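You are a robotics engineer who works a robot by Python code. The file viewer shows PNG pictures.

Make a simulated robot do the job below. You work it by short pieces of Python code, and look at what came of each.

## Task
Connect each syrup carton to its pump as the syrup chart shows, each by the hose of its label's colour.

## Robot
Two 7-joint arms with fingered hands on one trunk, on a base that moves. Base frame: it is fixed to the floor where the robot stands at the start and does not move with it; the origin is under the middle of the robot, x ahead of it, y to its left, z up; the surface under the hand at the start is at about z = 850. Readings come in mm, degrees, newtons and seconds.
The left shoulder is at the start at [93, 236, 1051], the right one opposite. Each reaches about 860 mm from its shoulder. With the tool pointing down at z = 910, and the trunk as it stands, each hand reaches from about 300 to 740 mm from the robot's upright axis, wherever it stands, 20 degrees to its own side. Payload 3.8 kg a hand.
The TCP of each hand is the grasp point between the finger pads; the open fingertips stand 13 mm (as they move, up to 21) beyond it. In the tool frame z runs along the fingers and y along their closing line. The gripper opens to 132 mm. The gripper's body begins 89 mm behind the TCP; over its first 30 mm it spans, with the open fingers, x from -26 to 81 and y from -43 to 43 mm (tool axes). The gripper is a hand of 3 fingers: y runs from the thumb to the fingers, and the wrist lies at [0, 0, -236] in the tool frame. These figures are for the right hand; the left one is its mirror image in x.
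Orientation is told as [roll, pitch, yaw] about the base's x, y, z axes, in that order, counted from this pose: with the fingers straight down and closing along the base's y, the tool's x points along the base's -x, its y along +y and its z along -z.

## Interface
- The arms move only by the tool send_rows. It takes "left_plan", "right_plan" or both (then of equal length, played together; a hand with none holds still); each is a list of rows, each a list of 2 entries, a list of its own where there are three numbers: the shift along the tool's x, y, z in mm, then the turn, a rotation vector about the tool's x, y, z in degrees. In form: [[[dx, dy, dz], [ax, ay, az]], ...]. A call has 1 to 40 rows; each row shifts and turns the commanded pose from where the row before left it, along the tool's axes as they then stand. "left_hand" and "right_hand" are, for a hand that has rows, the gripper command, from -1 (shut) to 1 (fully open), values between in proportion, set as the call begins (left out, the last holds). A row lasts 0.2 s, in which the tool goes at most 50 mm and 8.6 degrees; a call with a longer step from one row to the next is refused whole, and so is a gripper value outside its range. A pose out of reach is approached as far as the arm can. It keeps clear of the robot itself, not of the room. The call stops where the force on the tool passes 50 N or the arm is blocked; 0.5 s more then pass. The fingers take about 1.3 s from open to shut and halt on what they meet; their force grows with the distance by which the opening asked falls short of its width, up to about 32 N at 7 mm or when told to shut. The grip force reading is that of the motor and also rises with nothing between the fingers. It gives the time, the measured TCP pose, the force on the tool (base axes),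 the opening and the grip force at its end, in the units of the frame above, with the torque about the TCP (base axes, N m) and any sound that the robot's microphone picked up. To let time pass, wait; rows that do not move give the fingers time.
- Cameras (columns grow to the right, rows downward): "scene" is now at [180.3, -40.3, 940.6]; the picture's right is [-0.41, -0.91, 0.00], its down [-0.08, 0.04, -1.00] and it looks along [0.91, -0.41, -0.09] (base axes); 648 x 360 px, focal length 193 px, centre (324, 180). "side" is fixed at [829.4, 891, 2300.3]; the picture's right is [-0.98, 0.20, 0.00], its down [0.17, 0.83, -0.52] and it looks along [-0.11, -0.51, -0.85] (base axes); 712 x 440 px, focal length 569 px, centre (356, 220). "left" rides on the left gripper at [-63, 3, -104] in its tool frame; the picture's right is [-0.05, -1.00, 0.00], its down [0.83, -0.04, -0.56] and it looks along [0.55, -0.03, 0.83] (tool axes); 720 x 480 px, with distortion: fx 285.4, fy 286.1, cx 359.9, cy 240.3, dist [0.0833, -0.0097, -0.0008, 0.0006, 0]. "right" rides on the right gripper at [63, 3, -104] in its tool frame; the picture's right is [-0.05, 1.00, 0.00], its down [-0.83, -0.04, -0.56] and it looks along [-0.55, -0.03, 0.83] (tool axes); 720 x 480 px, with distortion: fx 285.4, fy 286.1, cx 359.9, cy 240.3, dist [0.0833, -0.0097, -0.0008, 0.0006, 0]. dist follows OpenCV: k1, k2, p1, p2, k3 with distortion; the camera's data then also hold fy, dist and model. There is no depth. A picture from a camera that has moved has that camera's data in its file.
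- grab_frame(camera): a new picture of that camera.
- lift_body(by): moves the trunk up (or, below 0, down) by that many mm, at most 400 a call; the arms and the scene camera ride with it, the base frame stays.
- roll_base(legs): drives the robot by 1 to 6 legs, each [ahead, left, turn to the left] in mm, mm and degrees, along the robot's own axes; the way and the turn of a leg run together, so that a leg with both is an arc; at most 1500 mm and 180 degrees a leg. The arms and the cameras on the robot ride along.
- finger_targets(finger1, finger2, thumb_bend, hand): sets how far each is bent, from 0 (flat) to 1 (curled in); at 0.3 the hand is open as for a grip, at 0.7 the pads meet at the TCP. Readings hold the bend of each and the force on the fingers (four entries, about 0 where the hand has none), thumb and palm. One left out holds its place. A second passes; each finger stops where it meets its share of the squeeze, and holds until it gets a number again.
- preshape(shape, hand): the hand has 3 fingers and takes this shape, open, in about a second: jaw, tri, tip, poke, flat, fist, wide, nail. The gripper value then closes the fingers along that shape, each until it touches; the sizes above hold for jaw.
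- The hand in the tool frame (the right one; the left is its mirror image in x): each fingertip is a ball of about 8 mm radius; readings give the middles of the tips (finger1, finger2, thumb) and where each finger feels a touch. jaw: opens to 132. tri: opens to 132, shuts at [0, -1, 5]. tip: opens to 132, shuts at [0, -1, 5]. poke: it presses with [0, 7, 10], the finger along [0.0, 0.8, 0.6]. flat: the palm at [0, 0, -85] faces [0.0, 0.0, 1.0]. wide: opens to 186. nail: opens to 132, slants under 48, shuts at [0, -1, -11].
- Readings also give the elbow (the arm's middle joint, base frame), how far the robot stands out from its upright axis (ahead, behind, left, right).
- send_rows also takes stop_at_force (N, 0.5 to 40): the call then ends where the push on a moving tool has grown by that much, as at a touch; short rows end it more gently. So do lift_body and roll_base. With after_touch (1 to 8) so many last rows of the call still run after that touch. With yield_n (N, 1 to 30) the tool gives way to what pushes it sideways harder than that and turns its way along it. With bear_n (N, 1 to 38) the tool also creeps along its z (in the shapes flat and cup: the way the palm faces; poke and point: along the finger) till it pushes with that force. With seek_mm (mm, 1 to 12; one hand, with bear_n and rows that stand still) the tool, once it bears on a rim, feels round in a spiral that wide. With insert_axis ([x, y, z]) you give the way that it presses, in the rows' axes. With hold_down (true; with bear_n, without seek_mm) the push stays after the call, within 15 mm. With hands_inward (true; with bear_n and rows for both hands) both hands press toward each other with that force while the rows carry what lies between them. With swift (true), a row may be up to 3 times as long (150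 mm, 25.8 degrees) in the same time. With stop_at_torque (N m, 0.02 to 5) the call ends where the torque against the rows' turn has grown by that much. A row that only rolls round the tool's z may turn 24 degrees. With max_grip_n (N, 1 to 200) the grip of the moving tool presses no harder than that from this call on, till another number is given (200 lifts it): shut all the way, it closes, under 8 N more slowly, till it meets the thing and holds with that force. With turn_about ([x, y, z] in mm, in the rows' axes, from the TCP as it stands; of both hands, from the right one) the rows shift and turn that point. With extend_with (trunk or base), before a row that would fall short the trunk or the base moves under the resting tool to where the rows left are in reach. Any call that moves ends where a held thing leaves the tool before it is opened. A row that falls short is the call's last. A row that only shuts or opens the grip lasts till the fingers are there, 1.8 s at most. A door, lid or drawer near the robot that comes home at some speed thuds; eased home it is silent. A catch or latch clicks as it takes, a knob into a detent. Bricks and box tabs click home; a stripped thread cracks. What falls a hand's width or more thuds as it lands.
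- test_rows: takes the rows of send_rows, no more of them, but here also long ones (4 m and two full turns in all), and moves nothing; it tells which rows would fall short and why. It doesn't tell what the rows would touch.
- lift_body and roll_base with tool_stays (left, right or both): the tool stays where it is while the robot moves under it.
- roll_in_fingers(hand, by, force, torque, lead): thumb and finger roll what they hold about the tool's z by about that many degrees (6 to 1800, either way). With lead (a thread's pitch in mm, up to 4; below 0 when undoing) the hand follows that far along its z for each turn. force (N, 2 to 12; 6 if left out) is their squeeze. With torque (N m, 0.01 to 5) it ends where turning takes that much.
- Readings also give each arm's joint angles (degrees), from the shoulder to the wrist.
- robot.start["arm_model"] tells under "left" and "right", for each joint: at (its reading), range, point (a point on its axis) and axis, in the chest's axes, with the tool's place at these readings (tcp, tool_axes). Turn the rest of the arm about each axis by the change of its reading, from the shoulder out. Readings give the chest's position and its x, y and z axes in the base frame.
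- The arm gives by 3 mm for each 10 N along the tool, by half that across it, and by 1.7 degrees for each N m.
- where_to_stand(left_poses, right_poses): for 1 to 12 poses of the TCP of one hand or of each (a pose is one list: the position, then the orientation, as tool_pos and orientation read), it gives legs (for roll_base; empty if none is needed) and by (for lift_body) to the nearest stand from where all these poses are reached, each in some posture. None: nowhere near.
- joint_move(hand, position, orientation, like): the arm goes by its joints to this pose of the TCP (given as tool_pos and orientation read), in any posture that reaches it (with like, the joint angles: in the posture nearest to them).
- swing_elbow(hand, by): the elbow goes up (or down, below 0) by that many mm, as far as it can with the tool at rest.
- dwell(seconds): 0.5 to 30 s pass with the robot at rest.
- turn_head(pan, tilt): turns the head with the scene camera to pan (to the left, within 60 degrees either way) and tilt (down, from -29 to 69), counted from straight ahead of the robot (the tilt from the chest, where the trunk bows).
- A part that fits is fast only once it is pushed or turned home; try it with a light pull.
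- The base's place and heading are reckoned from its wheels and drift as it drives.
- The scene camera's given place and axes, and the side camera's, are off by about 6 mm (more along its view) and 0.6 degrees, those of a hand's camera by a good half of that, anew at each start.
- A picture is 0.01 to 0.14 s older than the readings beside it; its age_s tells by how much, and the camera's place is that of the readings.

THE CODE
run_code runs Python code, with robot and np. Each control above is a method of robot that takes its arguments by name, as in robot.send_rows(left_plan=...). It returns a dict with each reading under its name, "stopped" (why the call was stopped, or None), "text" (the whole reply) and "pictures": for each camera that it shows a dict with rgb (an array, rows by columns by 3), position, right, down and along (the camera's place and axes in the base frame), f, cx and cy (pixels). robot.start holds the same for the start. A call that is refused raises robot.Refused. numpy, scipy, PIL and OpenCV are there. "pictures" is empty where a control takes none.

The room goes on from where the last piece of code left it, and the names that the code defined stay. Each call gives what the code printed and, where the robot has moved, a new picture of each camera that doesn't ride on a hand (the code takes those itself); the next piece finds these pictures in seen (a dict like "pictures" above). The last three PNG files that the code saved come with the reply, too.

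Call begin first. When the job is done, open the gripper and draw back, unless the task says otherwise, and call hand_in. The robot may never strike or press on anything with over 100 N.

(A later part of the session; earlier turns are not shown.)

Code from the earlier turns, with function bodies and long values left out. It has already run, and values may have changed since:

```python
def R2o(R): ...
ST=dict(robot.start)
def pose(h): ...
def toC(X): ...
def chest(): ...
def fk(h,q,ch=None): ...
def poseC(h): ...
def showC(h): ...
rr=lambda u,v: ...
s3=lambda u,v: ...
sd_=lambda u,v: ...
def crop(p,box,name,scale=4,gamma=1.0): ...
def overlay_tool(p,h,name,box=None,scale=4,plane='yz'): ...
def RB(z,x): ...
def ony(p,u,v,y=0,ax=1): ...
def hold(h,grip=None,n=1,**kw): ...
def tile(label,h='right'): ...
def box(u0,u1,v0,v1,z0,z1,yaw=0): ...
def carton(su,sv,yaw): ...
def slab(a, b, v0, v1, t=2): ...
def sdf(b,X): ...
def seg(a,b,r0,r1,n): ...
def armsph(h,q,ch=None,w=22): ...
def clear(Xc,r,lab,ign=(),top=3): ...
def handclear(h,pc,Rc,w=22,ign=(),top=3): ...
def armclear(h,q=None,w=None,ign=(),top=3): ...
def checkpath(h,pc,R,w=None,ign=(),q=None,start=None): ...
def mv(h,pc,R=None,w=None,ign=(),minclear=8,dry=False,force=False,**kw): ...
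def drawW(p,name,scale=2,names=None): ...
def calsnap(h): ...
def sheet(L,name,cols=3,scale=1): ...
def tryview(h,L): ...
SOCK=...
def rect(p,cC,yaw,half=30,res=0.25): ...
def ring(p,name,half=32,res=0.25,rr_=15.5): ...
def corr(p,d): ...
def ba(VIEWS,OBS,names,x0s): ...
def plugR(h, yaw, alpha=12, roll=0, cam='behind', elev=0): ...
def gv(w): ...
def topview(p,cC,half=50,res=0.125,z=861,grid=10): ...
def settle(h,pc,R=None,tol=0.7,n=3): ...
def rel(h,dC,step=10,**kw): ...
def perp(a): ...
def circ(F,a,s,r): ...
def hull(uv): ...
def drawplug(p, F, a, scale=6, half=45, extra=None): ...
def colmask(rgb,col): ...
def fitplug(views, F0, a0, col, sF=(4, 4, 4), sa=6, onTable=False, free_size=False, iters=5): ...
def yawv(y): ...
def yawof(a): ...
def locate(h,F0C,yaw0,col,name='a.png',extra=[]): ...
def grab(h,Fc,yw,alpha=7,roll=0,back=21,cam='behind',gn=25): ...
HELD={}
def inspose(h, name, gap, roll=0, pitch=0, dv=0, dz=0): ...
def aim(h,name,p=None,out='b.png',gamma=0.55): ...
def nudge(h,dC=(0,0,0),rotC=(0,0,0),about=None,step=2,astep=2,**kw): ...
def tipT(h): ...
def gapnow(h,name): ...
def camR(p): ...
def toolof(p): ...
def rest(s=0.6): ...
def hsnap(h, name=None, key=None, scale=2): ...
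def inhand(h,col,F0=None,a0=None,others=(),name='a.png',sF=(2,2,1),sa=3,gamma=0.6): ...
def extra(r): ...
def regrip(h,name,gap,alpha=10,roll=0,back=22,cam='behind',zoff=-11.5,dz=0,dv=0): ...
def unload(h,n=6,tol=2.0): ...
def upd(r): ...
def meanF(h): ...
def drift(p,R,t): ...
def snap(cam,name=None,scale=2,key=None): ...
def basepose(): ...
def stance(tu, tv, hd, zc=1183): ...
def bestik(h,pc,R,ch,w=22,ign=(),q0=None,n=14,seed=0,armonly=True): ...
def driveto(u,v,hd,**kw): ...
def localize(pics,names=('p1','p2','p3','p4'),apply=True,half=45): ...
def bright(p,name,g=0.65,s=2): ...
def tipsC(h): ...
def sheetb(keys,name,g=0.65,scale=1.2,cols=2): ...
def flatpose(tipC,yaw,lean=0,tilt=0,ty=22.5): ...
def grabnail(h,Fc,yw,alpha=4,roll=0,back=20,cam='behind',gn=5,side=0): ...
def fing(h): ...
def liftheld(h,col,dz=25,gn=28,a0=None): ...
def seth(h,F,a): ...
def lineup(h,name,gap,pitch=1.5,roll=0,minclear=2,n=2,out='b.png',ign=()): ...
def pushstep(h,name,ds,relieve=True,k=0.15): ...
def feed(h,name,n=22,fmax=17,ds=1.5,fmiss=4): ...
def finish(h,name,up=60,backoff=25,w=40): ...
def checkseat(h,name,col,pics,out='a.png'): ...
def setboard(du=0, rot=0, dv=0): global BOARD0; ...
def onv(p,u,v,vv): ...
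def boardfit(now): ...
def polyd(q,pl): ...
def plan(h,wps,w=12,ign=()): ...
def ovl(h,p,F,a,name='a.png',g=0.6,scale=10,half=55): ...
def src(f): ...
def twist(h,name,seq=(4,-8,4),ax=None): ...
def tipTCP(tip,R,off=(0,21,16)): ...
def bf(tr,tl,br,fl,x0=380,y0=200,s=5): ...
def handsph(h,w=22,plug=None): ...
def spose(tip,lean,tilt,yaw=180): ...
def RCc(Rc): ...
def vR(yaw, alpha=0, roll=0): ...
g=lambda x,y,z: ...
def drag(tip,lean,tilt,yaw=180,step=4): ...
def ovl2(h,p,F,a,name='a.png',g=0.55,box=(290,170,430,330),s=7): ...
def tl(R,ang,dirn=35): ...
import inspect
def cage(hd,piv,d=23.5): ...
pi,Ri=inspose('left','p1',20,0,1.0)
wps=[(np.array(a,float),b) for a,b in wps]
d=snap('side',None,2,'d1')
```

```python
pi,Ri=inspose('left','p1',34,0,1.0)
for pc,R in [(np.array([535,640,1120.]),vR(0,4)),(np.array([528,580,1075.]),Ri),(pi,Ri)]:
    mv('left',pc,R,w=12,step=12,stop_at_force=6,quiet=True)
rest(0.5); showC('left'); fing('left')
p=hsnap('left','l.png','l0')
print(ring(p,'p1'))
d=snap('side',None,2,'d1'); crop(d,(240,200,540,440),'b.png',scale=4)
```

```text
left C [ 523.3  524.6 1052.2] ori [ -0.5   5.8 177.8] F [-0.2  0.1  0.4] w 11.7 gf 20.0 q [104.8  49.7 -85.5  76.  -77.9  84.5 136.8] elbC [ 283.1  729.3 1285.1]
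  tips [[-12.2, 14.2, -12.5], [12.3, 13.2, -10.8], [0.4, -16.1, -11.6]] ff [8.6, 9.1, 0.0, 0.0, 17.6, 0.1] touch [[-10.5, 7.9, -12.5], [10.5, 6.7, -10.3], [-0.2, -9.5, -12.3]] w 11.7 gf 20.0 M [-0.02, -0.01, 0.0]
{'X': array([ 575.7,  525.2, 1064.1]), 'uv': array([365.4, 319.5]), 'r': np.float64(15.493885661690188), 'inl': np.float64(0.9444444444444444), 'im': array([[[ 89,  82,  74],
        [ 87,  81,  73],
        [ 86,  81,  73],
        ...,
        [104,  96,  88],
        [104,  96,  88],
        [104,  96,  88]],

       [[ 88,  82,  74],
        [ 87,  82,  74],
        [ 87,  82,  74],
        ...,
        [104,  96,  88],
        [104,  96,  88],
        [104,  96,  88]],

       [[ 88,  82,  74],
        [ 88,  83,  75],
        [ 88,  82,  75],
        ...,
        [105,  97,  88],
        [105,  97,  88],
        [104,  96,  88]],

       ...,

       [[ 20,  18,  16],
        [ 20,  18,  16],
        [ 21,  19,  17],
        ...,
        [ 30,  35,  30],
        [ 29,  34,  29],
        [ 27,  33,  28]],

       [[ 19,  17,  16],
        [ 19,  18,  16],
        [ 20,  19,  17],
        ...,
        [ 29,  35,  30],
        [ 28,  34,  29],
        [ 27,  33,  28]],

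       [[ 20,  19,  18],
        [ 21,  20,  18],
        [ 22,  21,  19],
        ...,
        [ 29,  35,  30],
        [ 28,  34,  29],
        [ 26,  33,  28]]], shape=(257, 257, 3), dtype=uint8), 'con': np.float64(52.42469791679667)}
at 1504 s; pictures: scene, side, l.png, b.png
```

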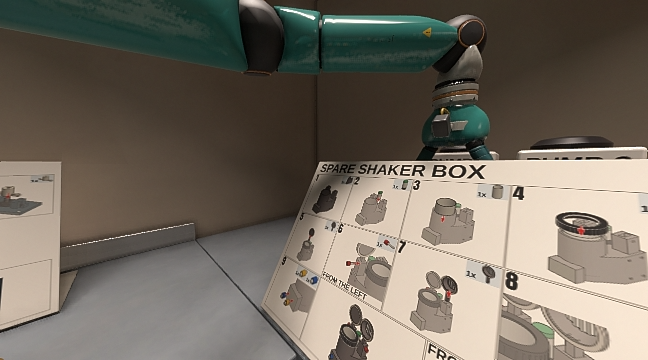

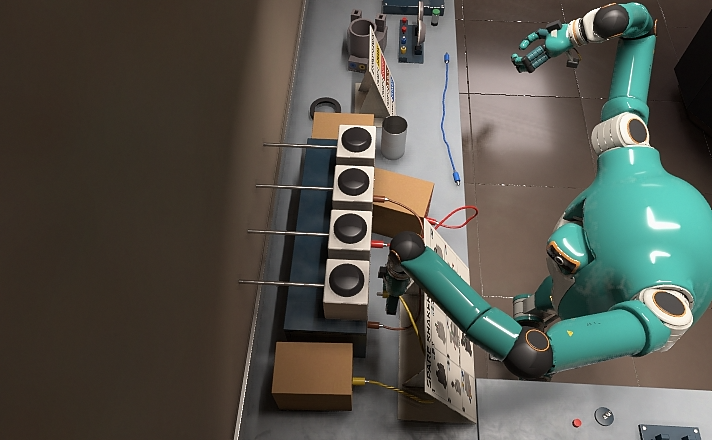

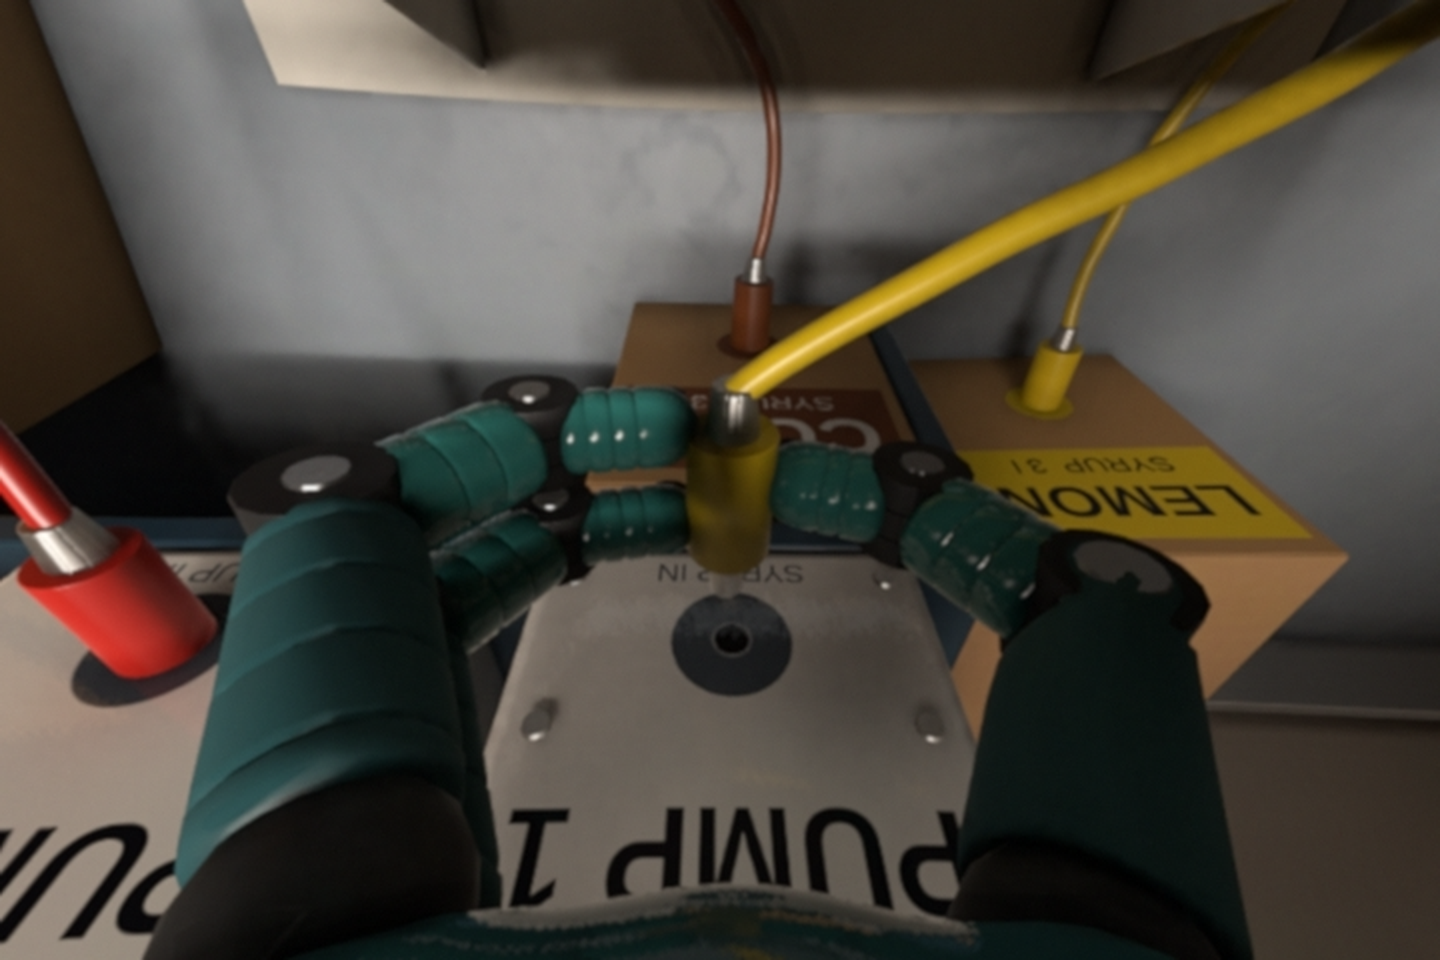

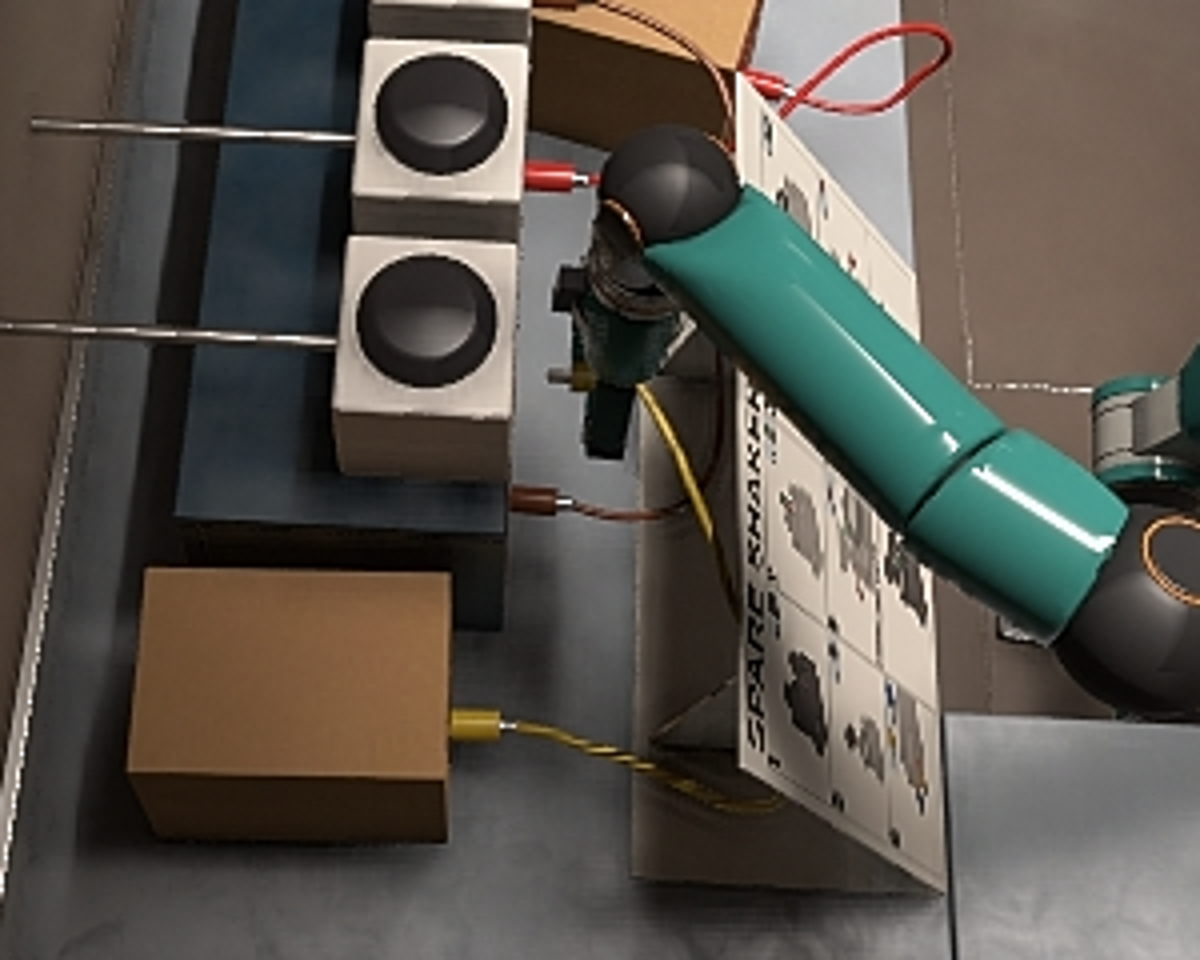

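```python
lineup('left','p1',20,pitch=1.0)
p=hsnap('left',None,'l0')
ovl2('left',p,*HELD['left'],'a.png',box=(290,170,440,320))
showC('left')
```

```text
ring X [ 575.7  524.5 1063.4] r 15.46 inl 0.85; socket-tip: along 6.6 left 0.2 up -0.7; plug yaw err 0.2 pitch 1.0
ring X [ 575.7  524.8 1064.3] r 15.39 inl 0.88; socket-tip: along 5.9 left 0.1 up 0.9; plug yaw err 0.2 pitch 1.0
ring X [ 575.7  524.7 1063.5] r 15.48 inl 0.88; socket-tip: along 6.7 left 0.0 up -1.2; plug yaw err 0.2 pitch 1.0
left C [ 536.6  526.1 1051.8] ori [ -0.5   5.6 178.3] F [ 0.5  0.5 -0.1] w 11.7 gf 19.8 q [104.6  47.8 -85.5  71.2 -77.9  84.9 134.4] elbC [ 286.7  718.3 1284.6]
at 1508 s; pictures: scene, side, b.png, a.png
```

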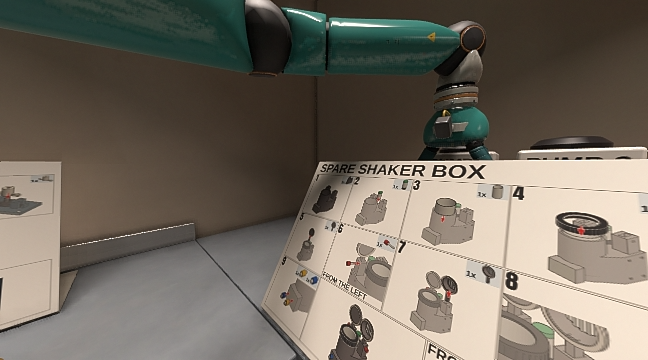

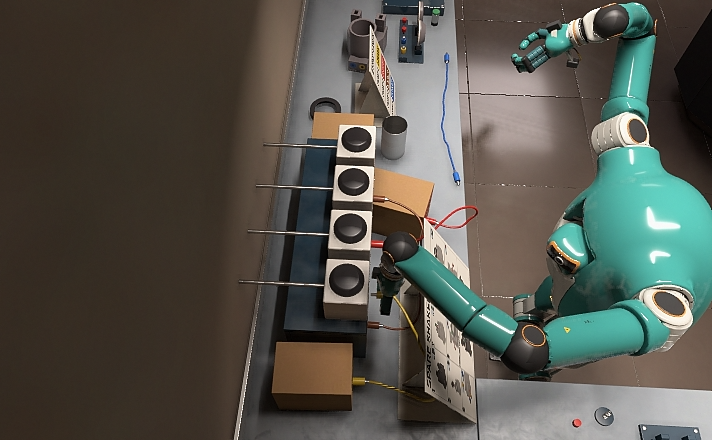

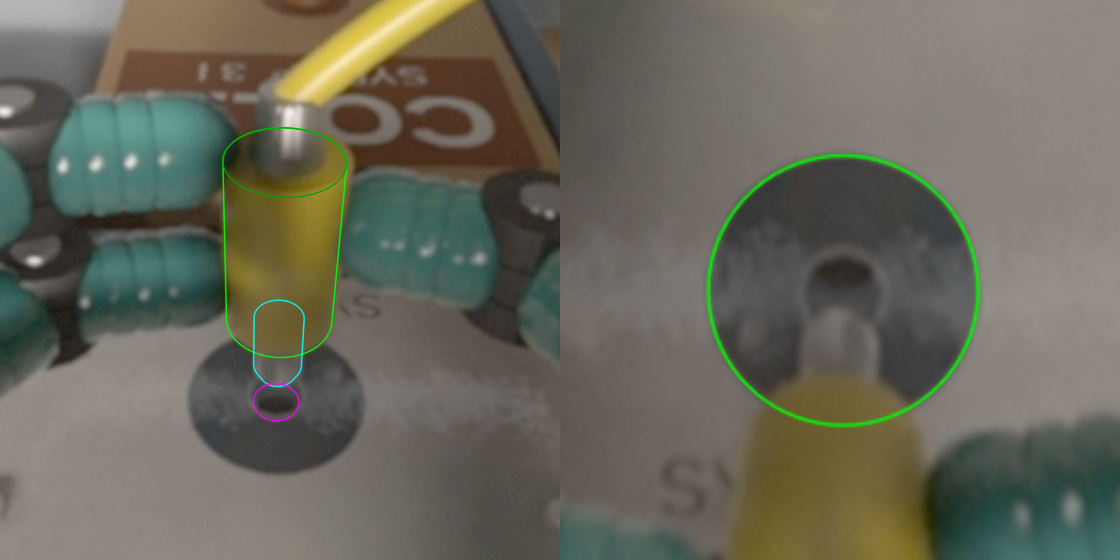

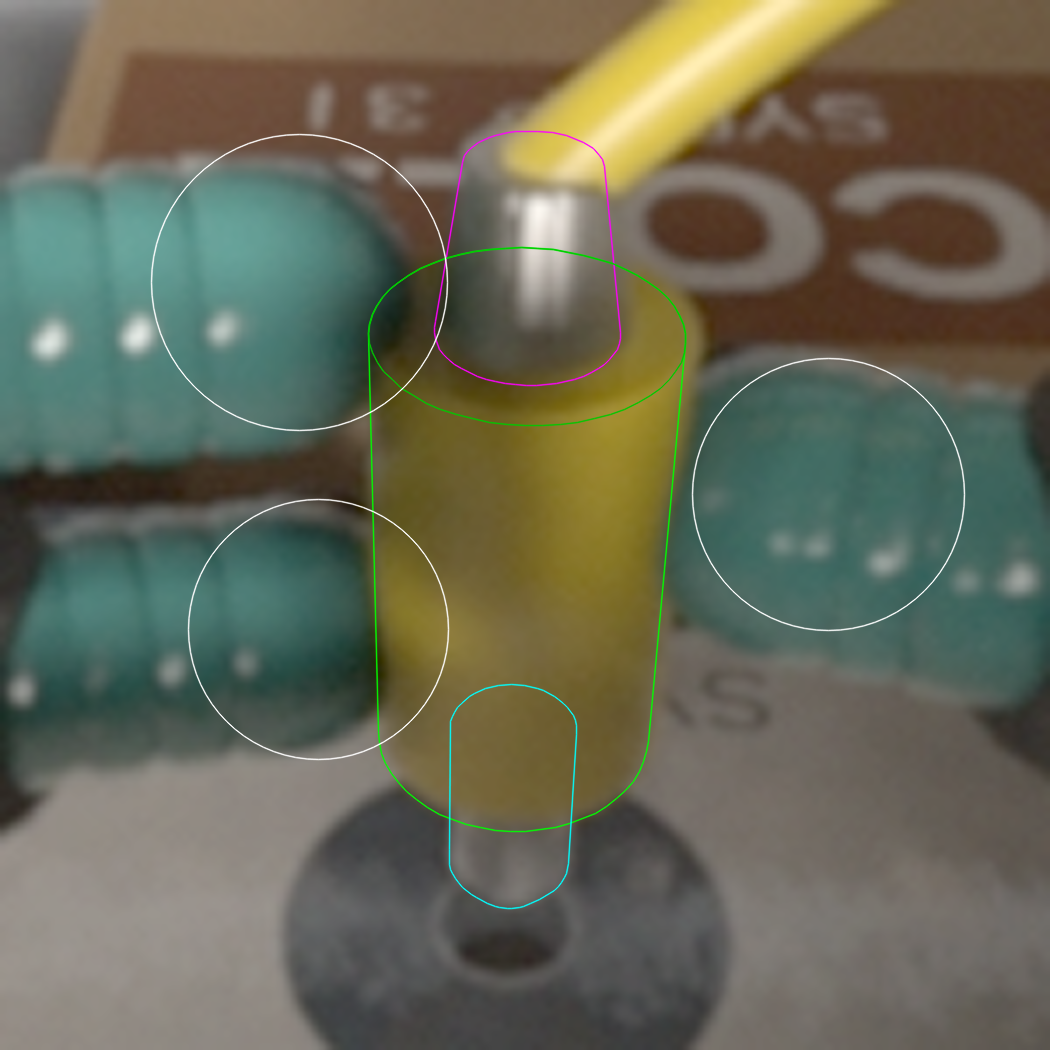

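```python
r=feed('left','p1',n=8,fmax=7); print(r)
p=hsnap('left',None,'l0')
ovl2('left',p,*HELD['left'],'a.png',box=(290,170,440,320))
```

```text
gap 18.6 l 0.1 u 0.4 | F -0.1 l 0.2 u 0.1 | w 11.7 M [-0.03, -0.02, 0.0]
  gap 15.8 l 0.1 u 1.2 | F 0.2 l 0.0 u -0.2 | w 11.6 M [0.02, 0.01, 0.02]
  gap 15.5 l -1.0 u 0.7 | F 0.1 l -0.3 u -0.1 | w 11.6 M [0.02, -0.03, 0.02]
  gap 14.8 l -0.3 u 0.7 | F -0.3 l 0.0 u 0.2 | w 11.6 M [0.0, 0.0, 0.01]
  gap 14.6 l 0.8 u 0.2 | F 0.4 l 0.3 u -0.1 | w 11.6 M [0.02, 0.01, -0.03]
  gap 12.8 l -0.7 u 0.9 | F 0.1 l 0.0 u 0.3 | w 11.6 M [0.04, -0.03, 0.02]
  gap 11.6 l -1.7 u 1.4 | F -2.0 l 0.2 u 0.4 | w 11.5 M [0.02, -0.05, 0.02]
  gap 10.2 l 0.3 u 0.3 | F -3.8 l 0.7 u 0.1 | w 11.5 M [0.03, -0.06, -0.03]
None
at 1517 s; pictures: scene, side, a.png
```

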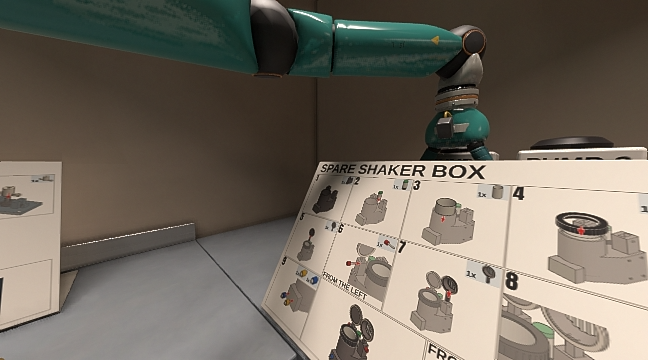

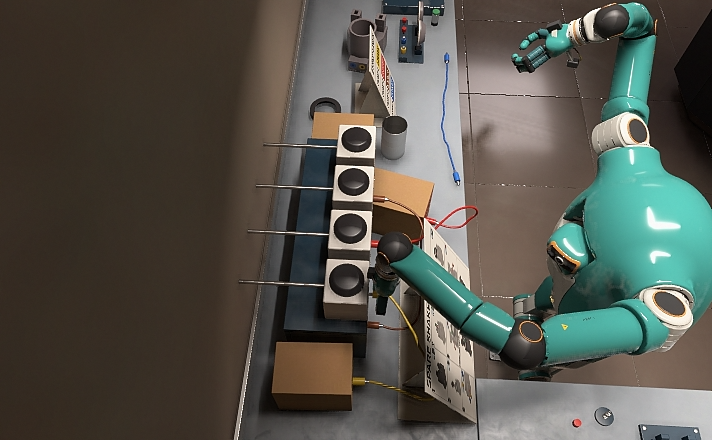

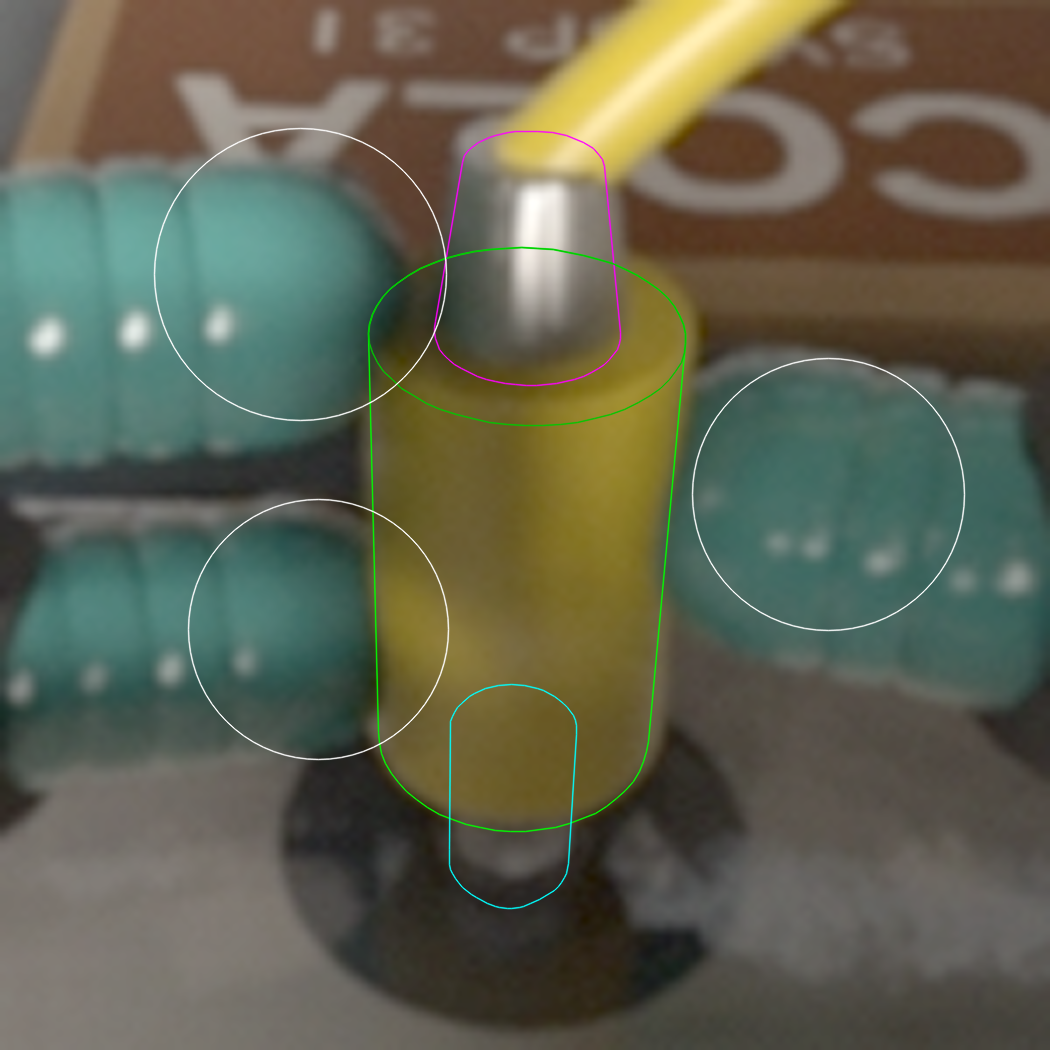

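```python
hold('left',-1,2,max_grip_n=28)
r=feed('left','p1',n=14,fmax=18); print(r)
p=hsnap('left',None,'l0')
ovl2('left',p,*HELD['left'],'a.png',box=(290,170,440,320))
```

```text
gap 8.1 l 0.5 u 1.0 | F -2.9 l 0.9 u -0.1 | w 11.4 M [-0.04, -0.09, 0.05]
  gap 6.4 l 0.4 u 0.1 | F -4.6 l 1.0 u -0.3 | w 11.4 M [-0.03, -0.05, 0.06]
  gap 5.9 l 0.4 u -0.1 | F -5.9 l 0.9 u -0.4 | w 11.4 M [-0.04, -0.11, 0.04]
  gap 4.8 l 0.3 u -0.1 | F -7.9 l 1.3 u -0.5 | w 11.3 M [-0.05, -0.1, 0.03]
  gap 4.2 l 0.4 u -0.3 | F -9.5 l 0.5 u -0.7 | w 11.3 M [0.0, -0.16, 0.0]
  gap 4.2 l -0.4 u 0.2 | F -11.8 l 0.1 u -0.5 | w 11.3 M [0.02, -0.1, 0.04]
HEARD: snap
  gap 0.8 l -0.3 u 0.6 | F -9.1 l -0.2 u 0.7 | w 11.5 M [0.01, -0.09, -0.04]
SNAP
snap
at 1525 s; pictures: scene, side, a.png
```

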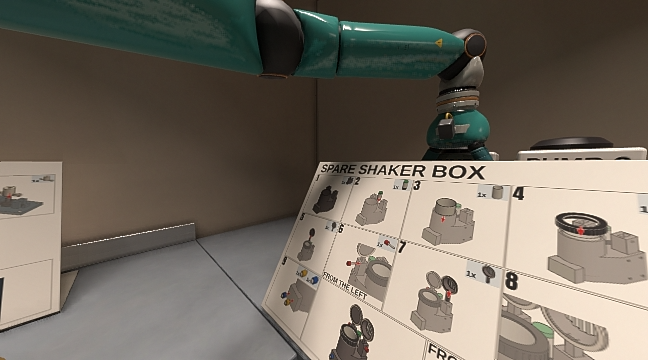

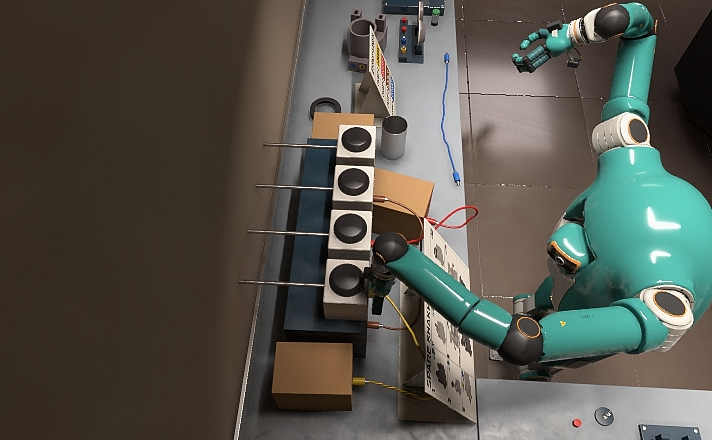

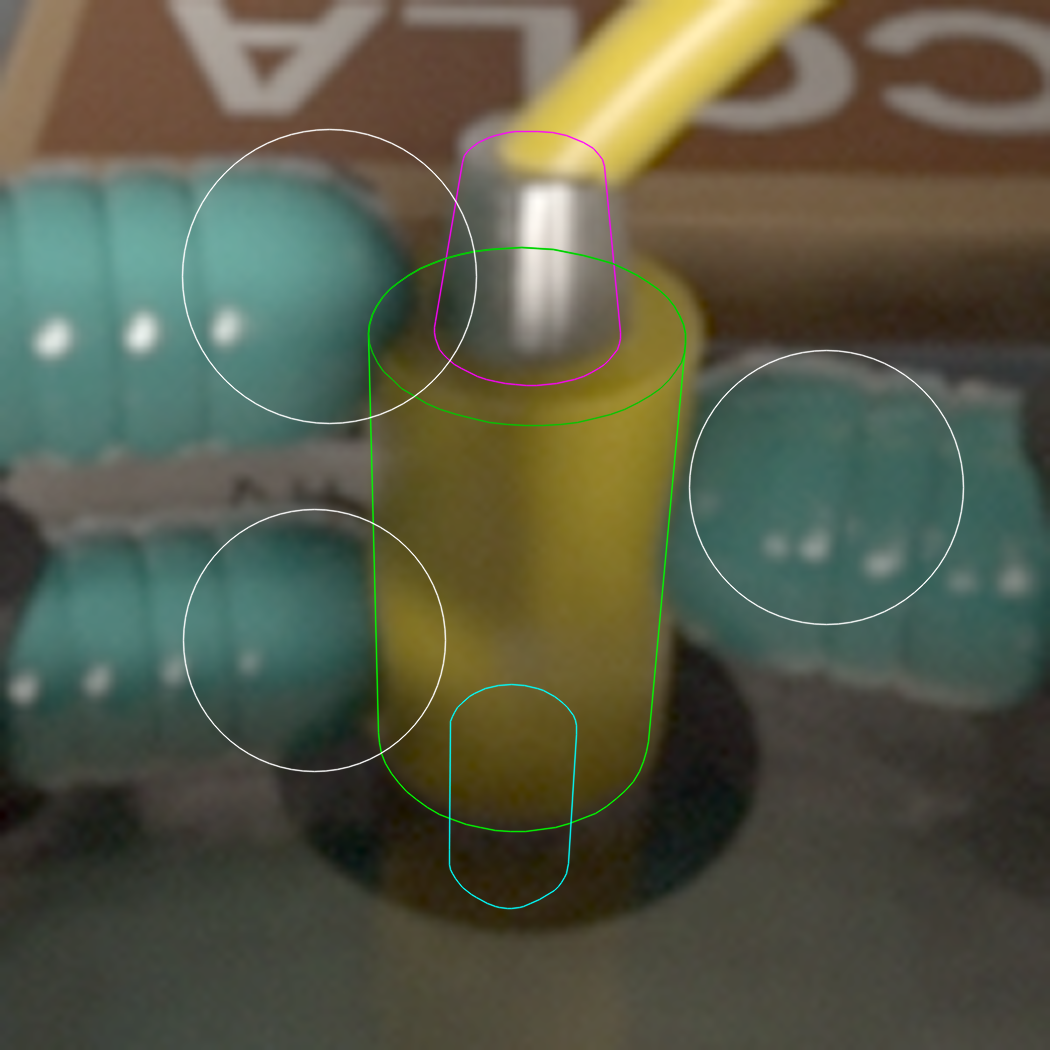

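```python
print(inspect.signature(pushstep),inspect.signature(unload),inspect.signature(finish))
pushstep('left','p1',1.0)
pushstep('left','p1',1.0)
unload('left','p1')
hold('left',gv(34),5)
nudge('left',(-6,0,3),quiet=True)
nudge('left',(-8,0,32),step=5,quiet=True)
rest(0.5); showC('left')
p=hsnap('left','l.png','l0')
d=snap('side',None,2,'d1'); crop(d,(240,200,540,440),'b.png',scale=4)
```

```text
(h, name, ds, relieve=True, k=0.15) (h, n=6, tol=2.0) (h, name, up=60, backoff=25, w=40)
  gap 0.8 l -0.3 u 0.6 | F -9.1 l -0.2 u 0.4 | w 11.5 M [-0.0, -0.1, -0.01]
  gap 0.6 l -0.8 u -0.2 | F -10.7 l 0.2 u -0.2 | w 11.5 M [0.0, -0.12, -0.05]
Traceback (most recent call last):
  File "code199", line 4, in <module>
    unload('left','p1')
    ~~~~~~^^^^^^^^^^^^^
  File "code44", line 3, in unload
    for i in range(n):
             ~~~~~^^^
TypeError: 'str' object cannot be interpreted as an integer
at 1527 s; pictures: scene, side
```

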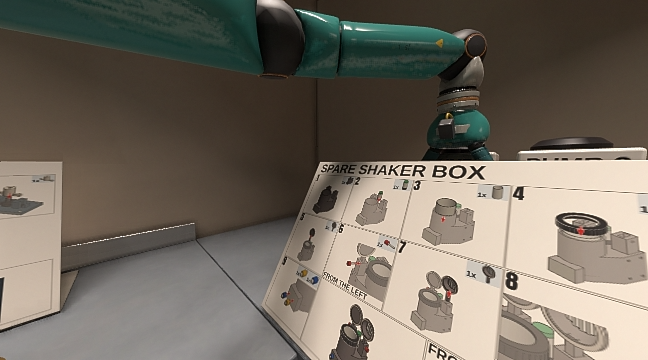

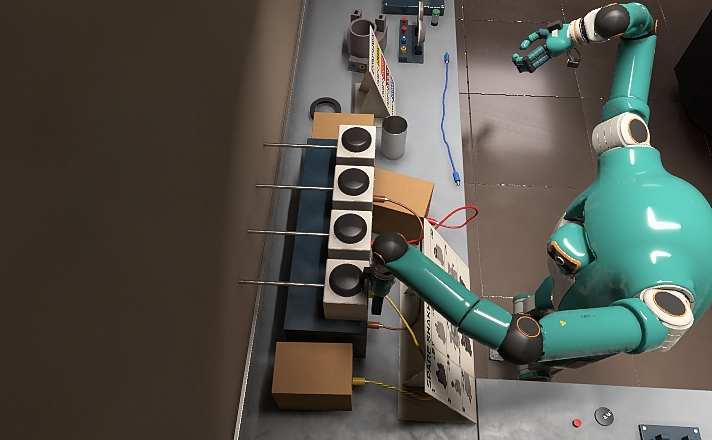

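```python
unload('left')
hold('left',gv(34),5)
nudge('left',(-5,0,3),quiet=True)
nudge('left',(-6,0,32),step=5,quiet=True)
rest(0.5); showC('left')
p=hsnap('left','l.png','l0')
d=snap('side',None,2,'d1'); crop(d,(240,200,540,440),'b.png',scale=4)
```

```text
unloaded [1.2 0.7 0. ]
left C [ 545.3  526.2 1086.5] ori [ -0.2   5.4 178.4] F [ 0.2 -0.5  0.7] w 32.9 gf 0.0 q [108.1  46.4 -86.1  65.4 -74.8  88.1 130.8] elbC [ 283.1  707.  1301.9]
at 1535 s; pictures: scene, side, l.png, b.png
```

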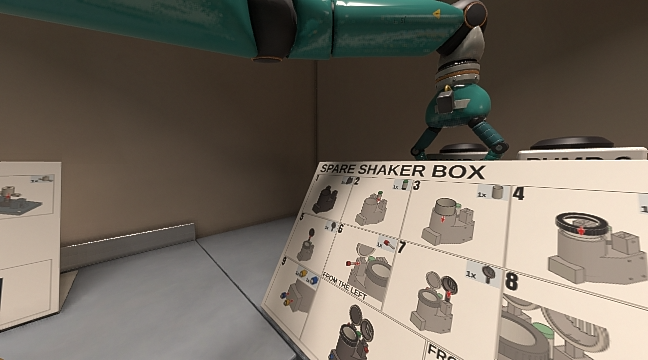

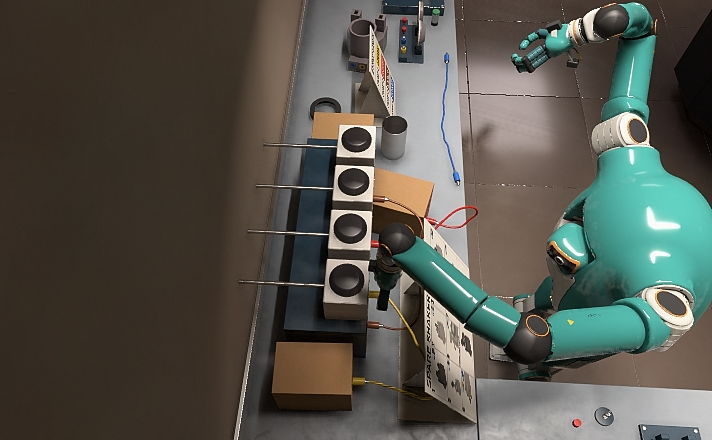

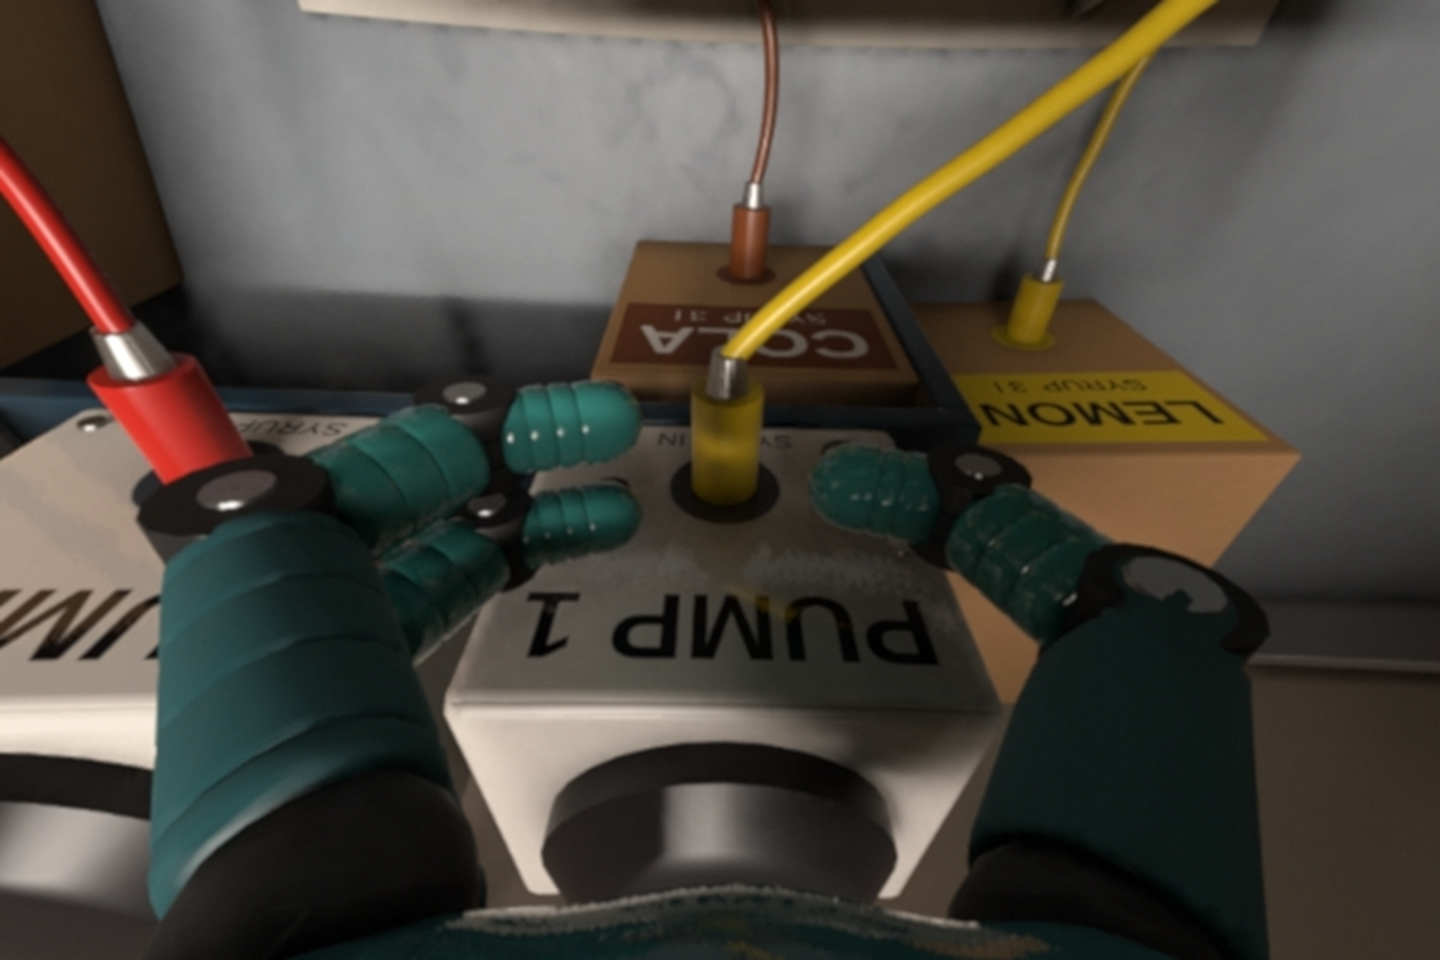

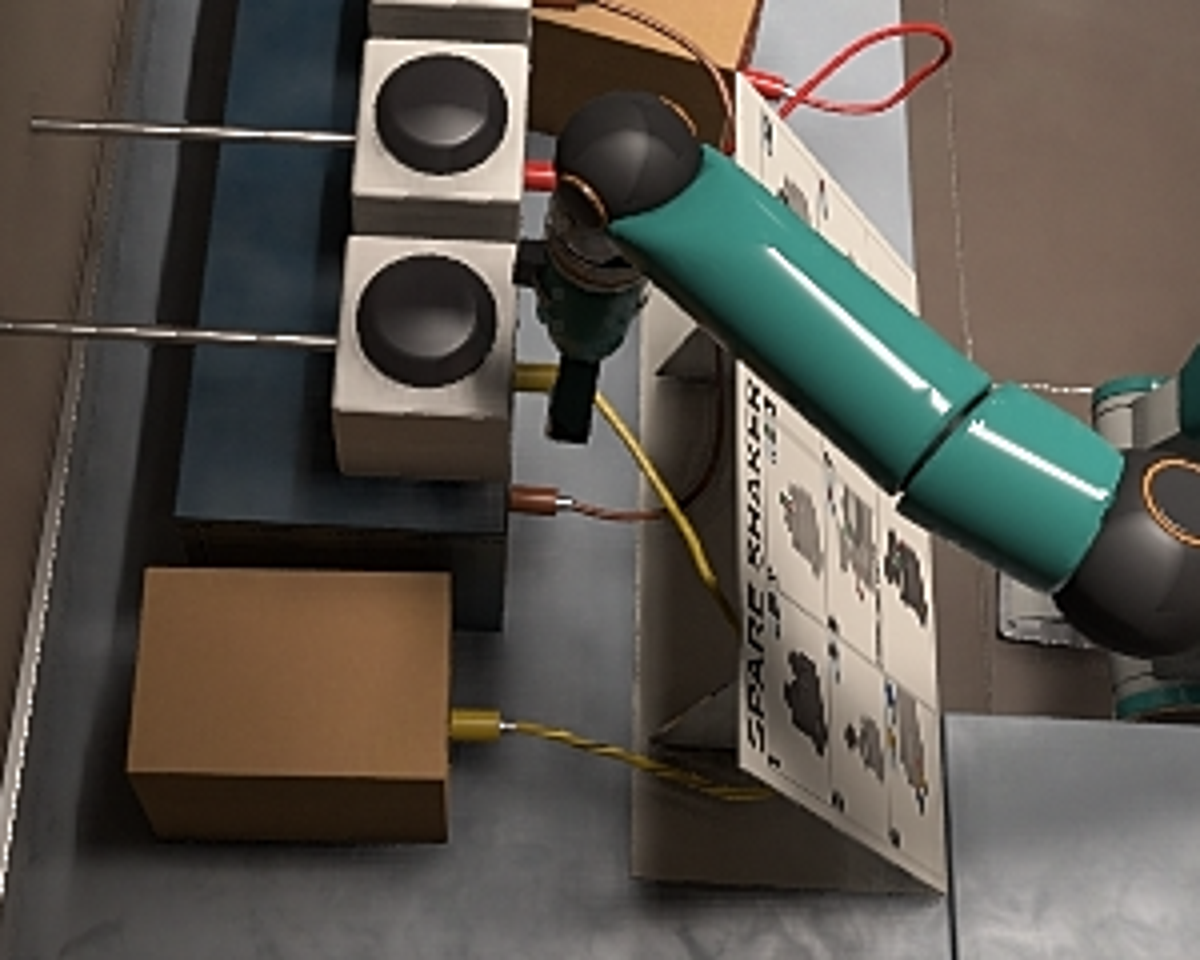

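```python
pc,R=poseC('left')[0],pose('left')[1]
mv('left',np.array([535,530,1190.]),R,w=34,step=20,stop_at_force=6,quiet=True)
for h in ('left','right'):
    am=robot.start['arm_model'][h]
    print(h,{k:(v if k in('tcp',) else None) for k,v in am.items()} if isinstance(am,dict) else type(am))
    js=am['joints'] if 'joints' in am else None
    if js:
        for j in js: print(j)
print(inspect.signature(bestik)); src(bestik)
print(ST['stands out'],ST['trunk travel left (down, up)'])
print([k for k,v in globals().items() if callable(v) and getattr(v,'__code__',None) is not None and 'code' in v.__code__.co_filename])
```

```text
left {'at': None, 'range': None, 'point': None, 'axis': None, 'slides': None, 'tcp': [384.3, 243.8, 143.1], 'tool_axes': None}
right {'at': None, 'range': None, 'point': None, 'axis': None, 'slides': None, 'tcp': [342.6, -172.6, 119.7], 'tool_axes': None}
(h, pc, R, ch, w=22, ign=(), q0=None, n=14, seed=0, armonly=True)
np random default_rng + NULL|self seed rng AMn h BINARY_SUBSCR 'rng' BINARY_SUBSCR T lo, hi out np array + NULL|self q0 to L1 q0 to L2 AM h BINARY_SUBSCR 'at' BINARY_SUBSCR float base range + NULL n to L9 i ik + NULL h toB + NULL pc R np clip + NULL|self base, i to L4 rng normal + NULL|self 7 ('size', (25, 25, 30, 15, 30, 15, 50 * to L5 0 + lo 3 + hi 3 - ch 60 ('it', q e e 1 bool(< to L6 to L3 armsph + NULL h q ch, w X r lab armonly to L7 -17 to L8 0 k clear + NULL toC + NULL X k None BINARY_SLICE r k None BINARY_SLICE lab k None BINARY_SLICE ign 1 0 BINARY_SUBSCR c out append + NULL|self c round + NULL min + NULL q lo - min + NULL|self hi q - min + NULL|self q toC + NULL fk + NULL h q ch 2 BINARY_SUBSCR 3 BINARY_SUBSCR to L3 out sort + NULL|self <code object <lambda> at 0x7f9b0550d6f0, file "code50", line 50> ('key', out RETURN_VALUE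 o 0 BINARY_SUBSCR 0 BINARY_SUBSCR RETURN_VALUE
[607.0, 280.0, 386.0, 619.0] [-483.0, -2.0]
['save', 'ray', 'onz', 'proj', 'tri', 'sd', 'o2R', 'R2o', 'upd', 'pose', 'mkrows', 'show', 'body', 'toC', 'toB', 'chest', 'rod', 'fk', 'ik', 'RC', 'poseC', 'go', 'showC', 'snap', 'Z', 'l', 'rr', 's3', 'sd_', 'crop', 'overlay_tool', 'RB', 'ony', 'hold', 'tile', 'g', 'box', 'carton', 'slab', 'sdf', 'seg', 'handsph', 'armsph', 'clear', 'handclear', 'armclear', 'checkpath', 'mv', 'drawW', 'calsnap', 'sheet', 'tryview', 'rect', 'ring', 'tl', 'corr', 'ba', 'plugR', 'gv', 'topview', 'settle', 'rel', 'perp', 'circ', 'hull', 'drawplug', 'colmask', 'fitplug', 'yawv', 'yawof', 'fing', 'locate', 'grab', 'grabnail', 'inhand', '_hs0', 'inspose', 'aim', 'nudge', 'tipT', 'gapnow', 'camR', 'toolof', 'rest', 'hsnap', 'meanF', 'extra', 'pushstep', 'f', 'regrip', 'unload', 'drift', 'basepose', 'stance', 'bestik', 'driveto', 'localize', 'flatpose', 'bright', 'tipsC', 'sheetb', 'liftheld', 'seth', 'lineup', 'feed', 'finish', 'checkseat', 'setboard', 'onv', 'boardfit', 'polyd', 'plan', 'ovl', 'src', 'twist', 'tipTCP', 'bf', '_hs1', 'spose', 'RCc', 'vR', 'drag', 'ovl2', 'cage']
at 1539 s; pictures: scene, side
```

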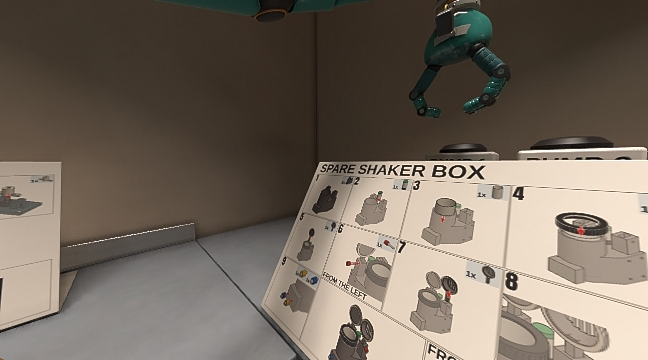

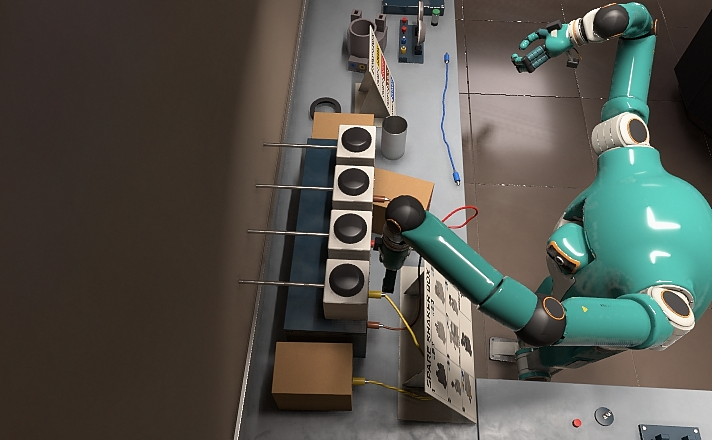

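```python
for h in ('left','right'):
    am=robot.start['arm_model'][h]
    print(h,am['range'],am['at'])
src(stance); src(driveto)
d=snap('side',None,2,'d1'); crop(d,(360,30,490,200),'b.png',scale=7)
```

```text
left [[-66.0, 170.0], [-23.0, 147.0], [-147.0, 147.0], [2.0, 144.0], [-164.0, 164.0], [-115.0, 115.0], [-172.0, 172.0]] [103.26, 76.16, -38.68, 111.44, -73.99, 115.16, -25.64]
right [[-66.0, 170.0], [-23.0, 147.0], [-147.0, 147.0], [2.0, 144.0], [-164.0, 164.0], [-115.0, 115.0], [-172.0, 172.0]] [108.99, 68.24, -40.96, 120.41, 111.21, -113.63, -6.96]
np array + NULL|self tu, tv 0 65 yawv + NULL hd * + ax C Rot from_euler + NULL|self 'z' hd True ('degrees', as_matrix + NULL|self @ Rz np interp + NULL|self zc 1050 1183 46 -17.6 x np interp + NULL|self zc 1050 1183 29 7 pit ax toB + NULL ax Rz, x 0 zc @ + Rz Rot from_euler + NULL|self 'y' pit True ('degrees', as_matrix + NULL|self @ RETURN_VALUE
basepose + NULL bu, bv bh legs hd, bh - dh abs + NULL dh 0.3 bool(> to L1 legs append + NULL|self 0 0 float + NULL dh Rot from_euler + NULL|self 'z' hd True ('degrees', apply + NULL|self u, bu - v, bv - 0 dd np hypot dd None 2 BINARY_SLICE 2 bool(> to L2 legs append + NULL|self float + NULL dd 0 BINARY_SUBSCR float + NULL dd 1 BINARY_SUBSCR 0 print + NULL 'legs' np round + NULL|self legs 1 tolist + NULL|self upd + NULL robot roll_base ( 'legs' legs kw r print + NULL np array + NULL|self basepose + NULL r RETURN_VALUE
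at 1539 s; pictures: b.png
```

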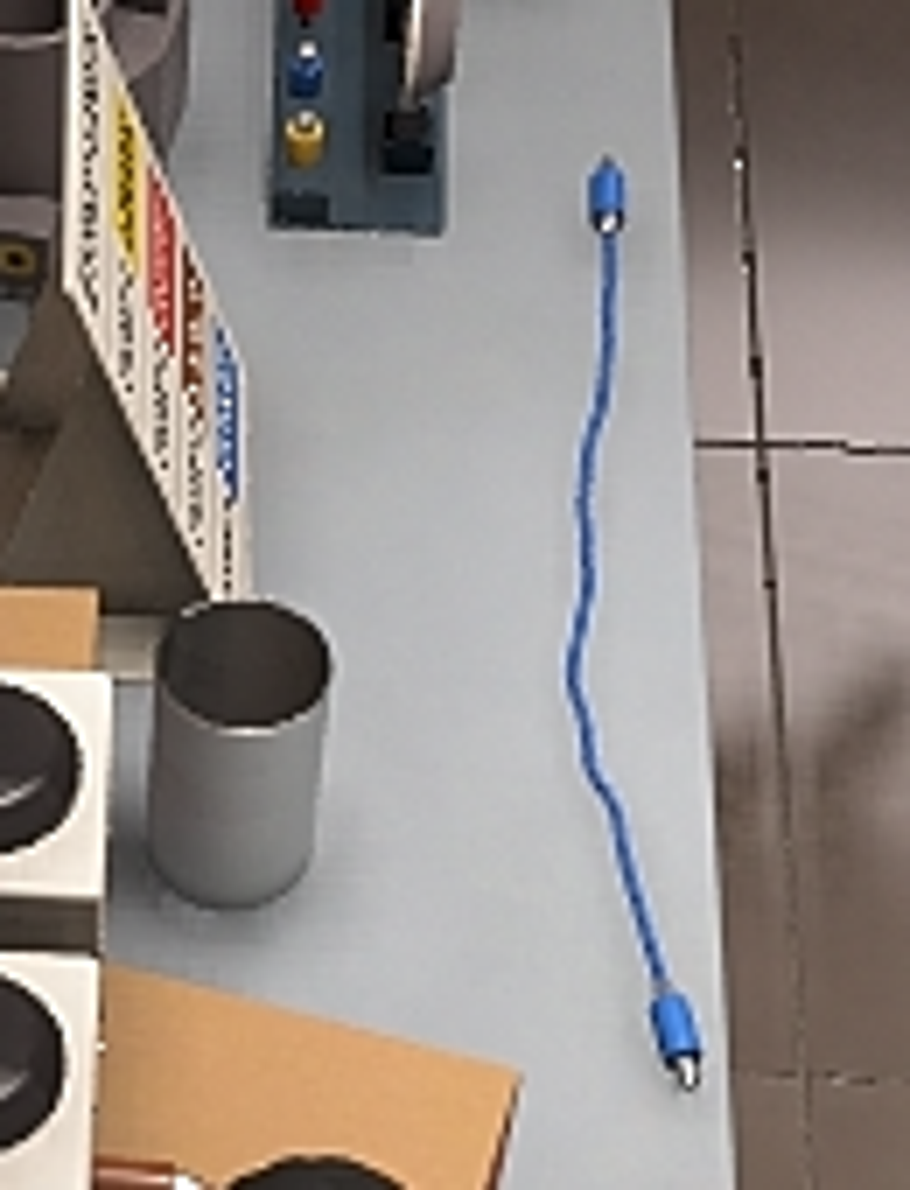

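```python
mv('left',np.array([400,560,1260.]),vR(0,4),w=34,step=25,stop_at_force=8,quiet=True)
mv('left',np.array([300,570,1270.]),vR(0,4),w=34,step=25,stop_at_force=8)
q=np.array(ST['left_joint angles']); ch=chest()
print(q)
for q6 in (q[5],70,35,3):
    qq=q.copy(); qq[5]=q6
    o=fk('left',qq,ch); print(q6,toC(o[0]),R2o(o[1]))
```

```text
check [(157.9, 'board', 'finger', np.float64(0.17)), (219.9, 'ribL', 'thumb', np.float64(0.17)), (220.4, 'pump1', 'finger', np.float64(0.17))] 0.0 
left C [ 299.3  571.7 1273.4] ori [  0.2   4.2 179.9] F [-0.3  0.7 -0.8] w 32.9 gf 0.0 q [135.   75.9 -83.2 105.7 -50.5 103.9 154. ] elbC [ 143.   818.2 1407.8]
[135.   75.9 -83.2 105.7 -50.5 103.9 154. ]
103.9 [ 299.9  572.2 1273.2] [  0.3   4.1 164.9]
70 [ 354.3  453.8 1318. ] [ 31.7  18.3 169. ]
35 [ 384.8  374.6 1432. ] [  68.3   28.  -178.4]
3 [ 380.5  364.8 1561.9] [ 104.8   28.9 -162.6]
at 1552 s; pictures: scene, side
```

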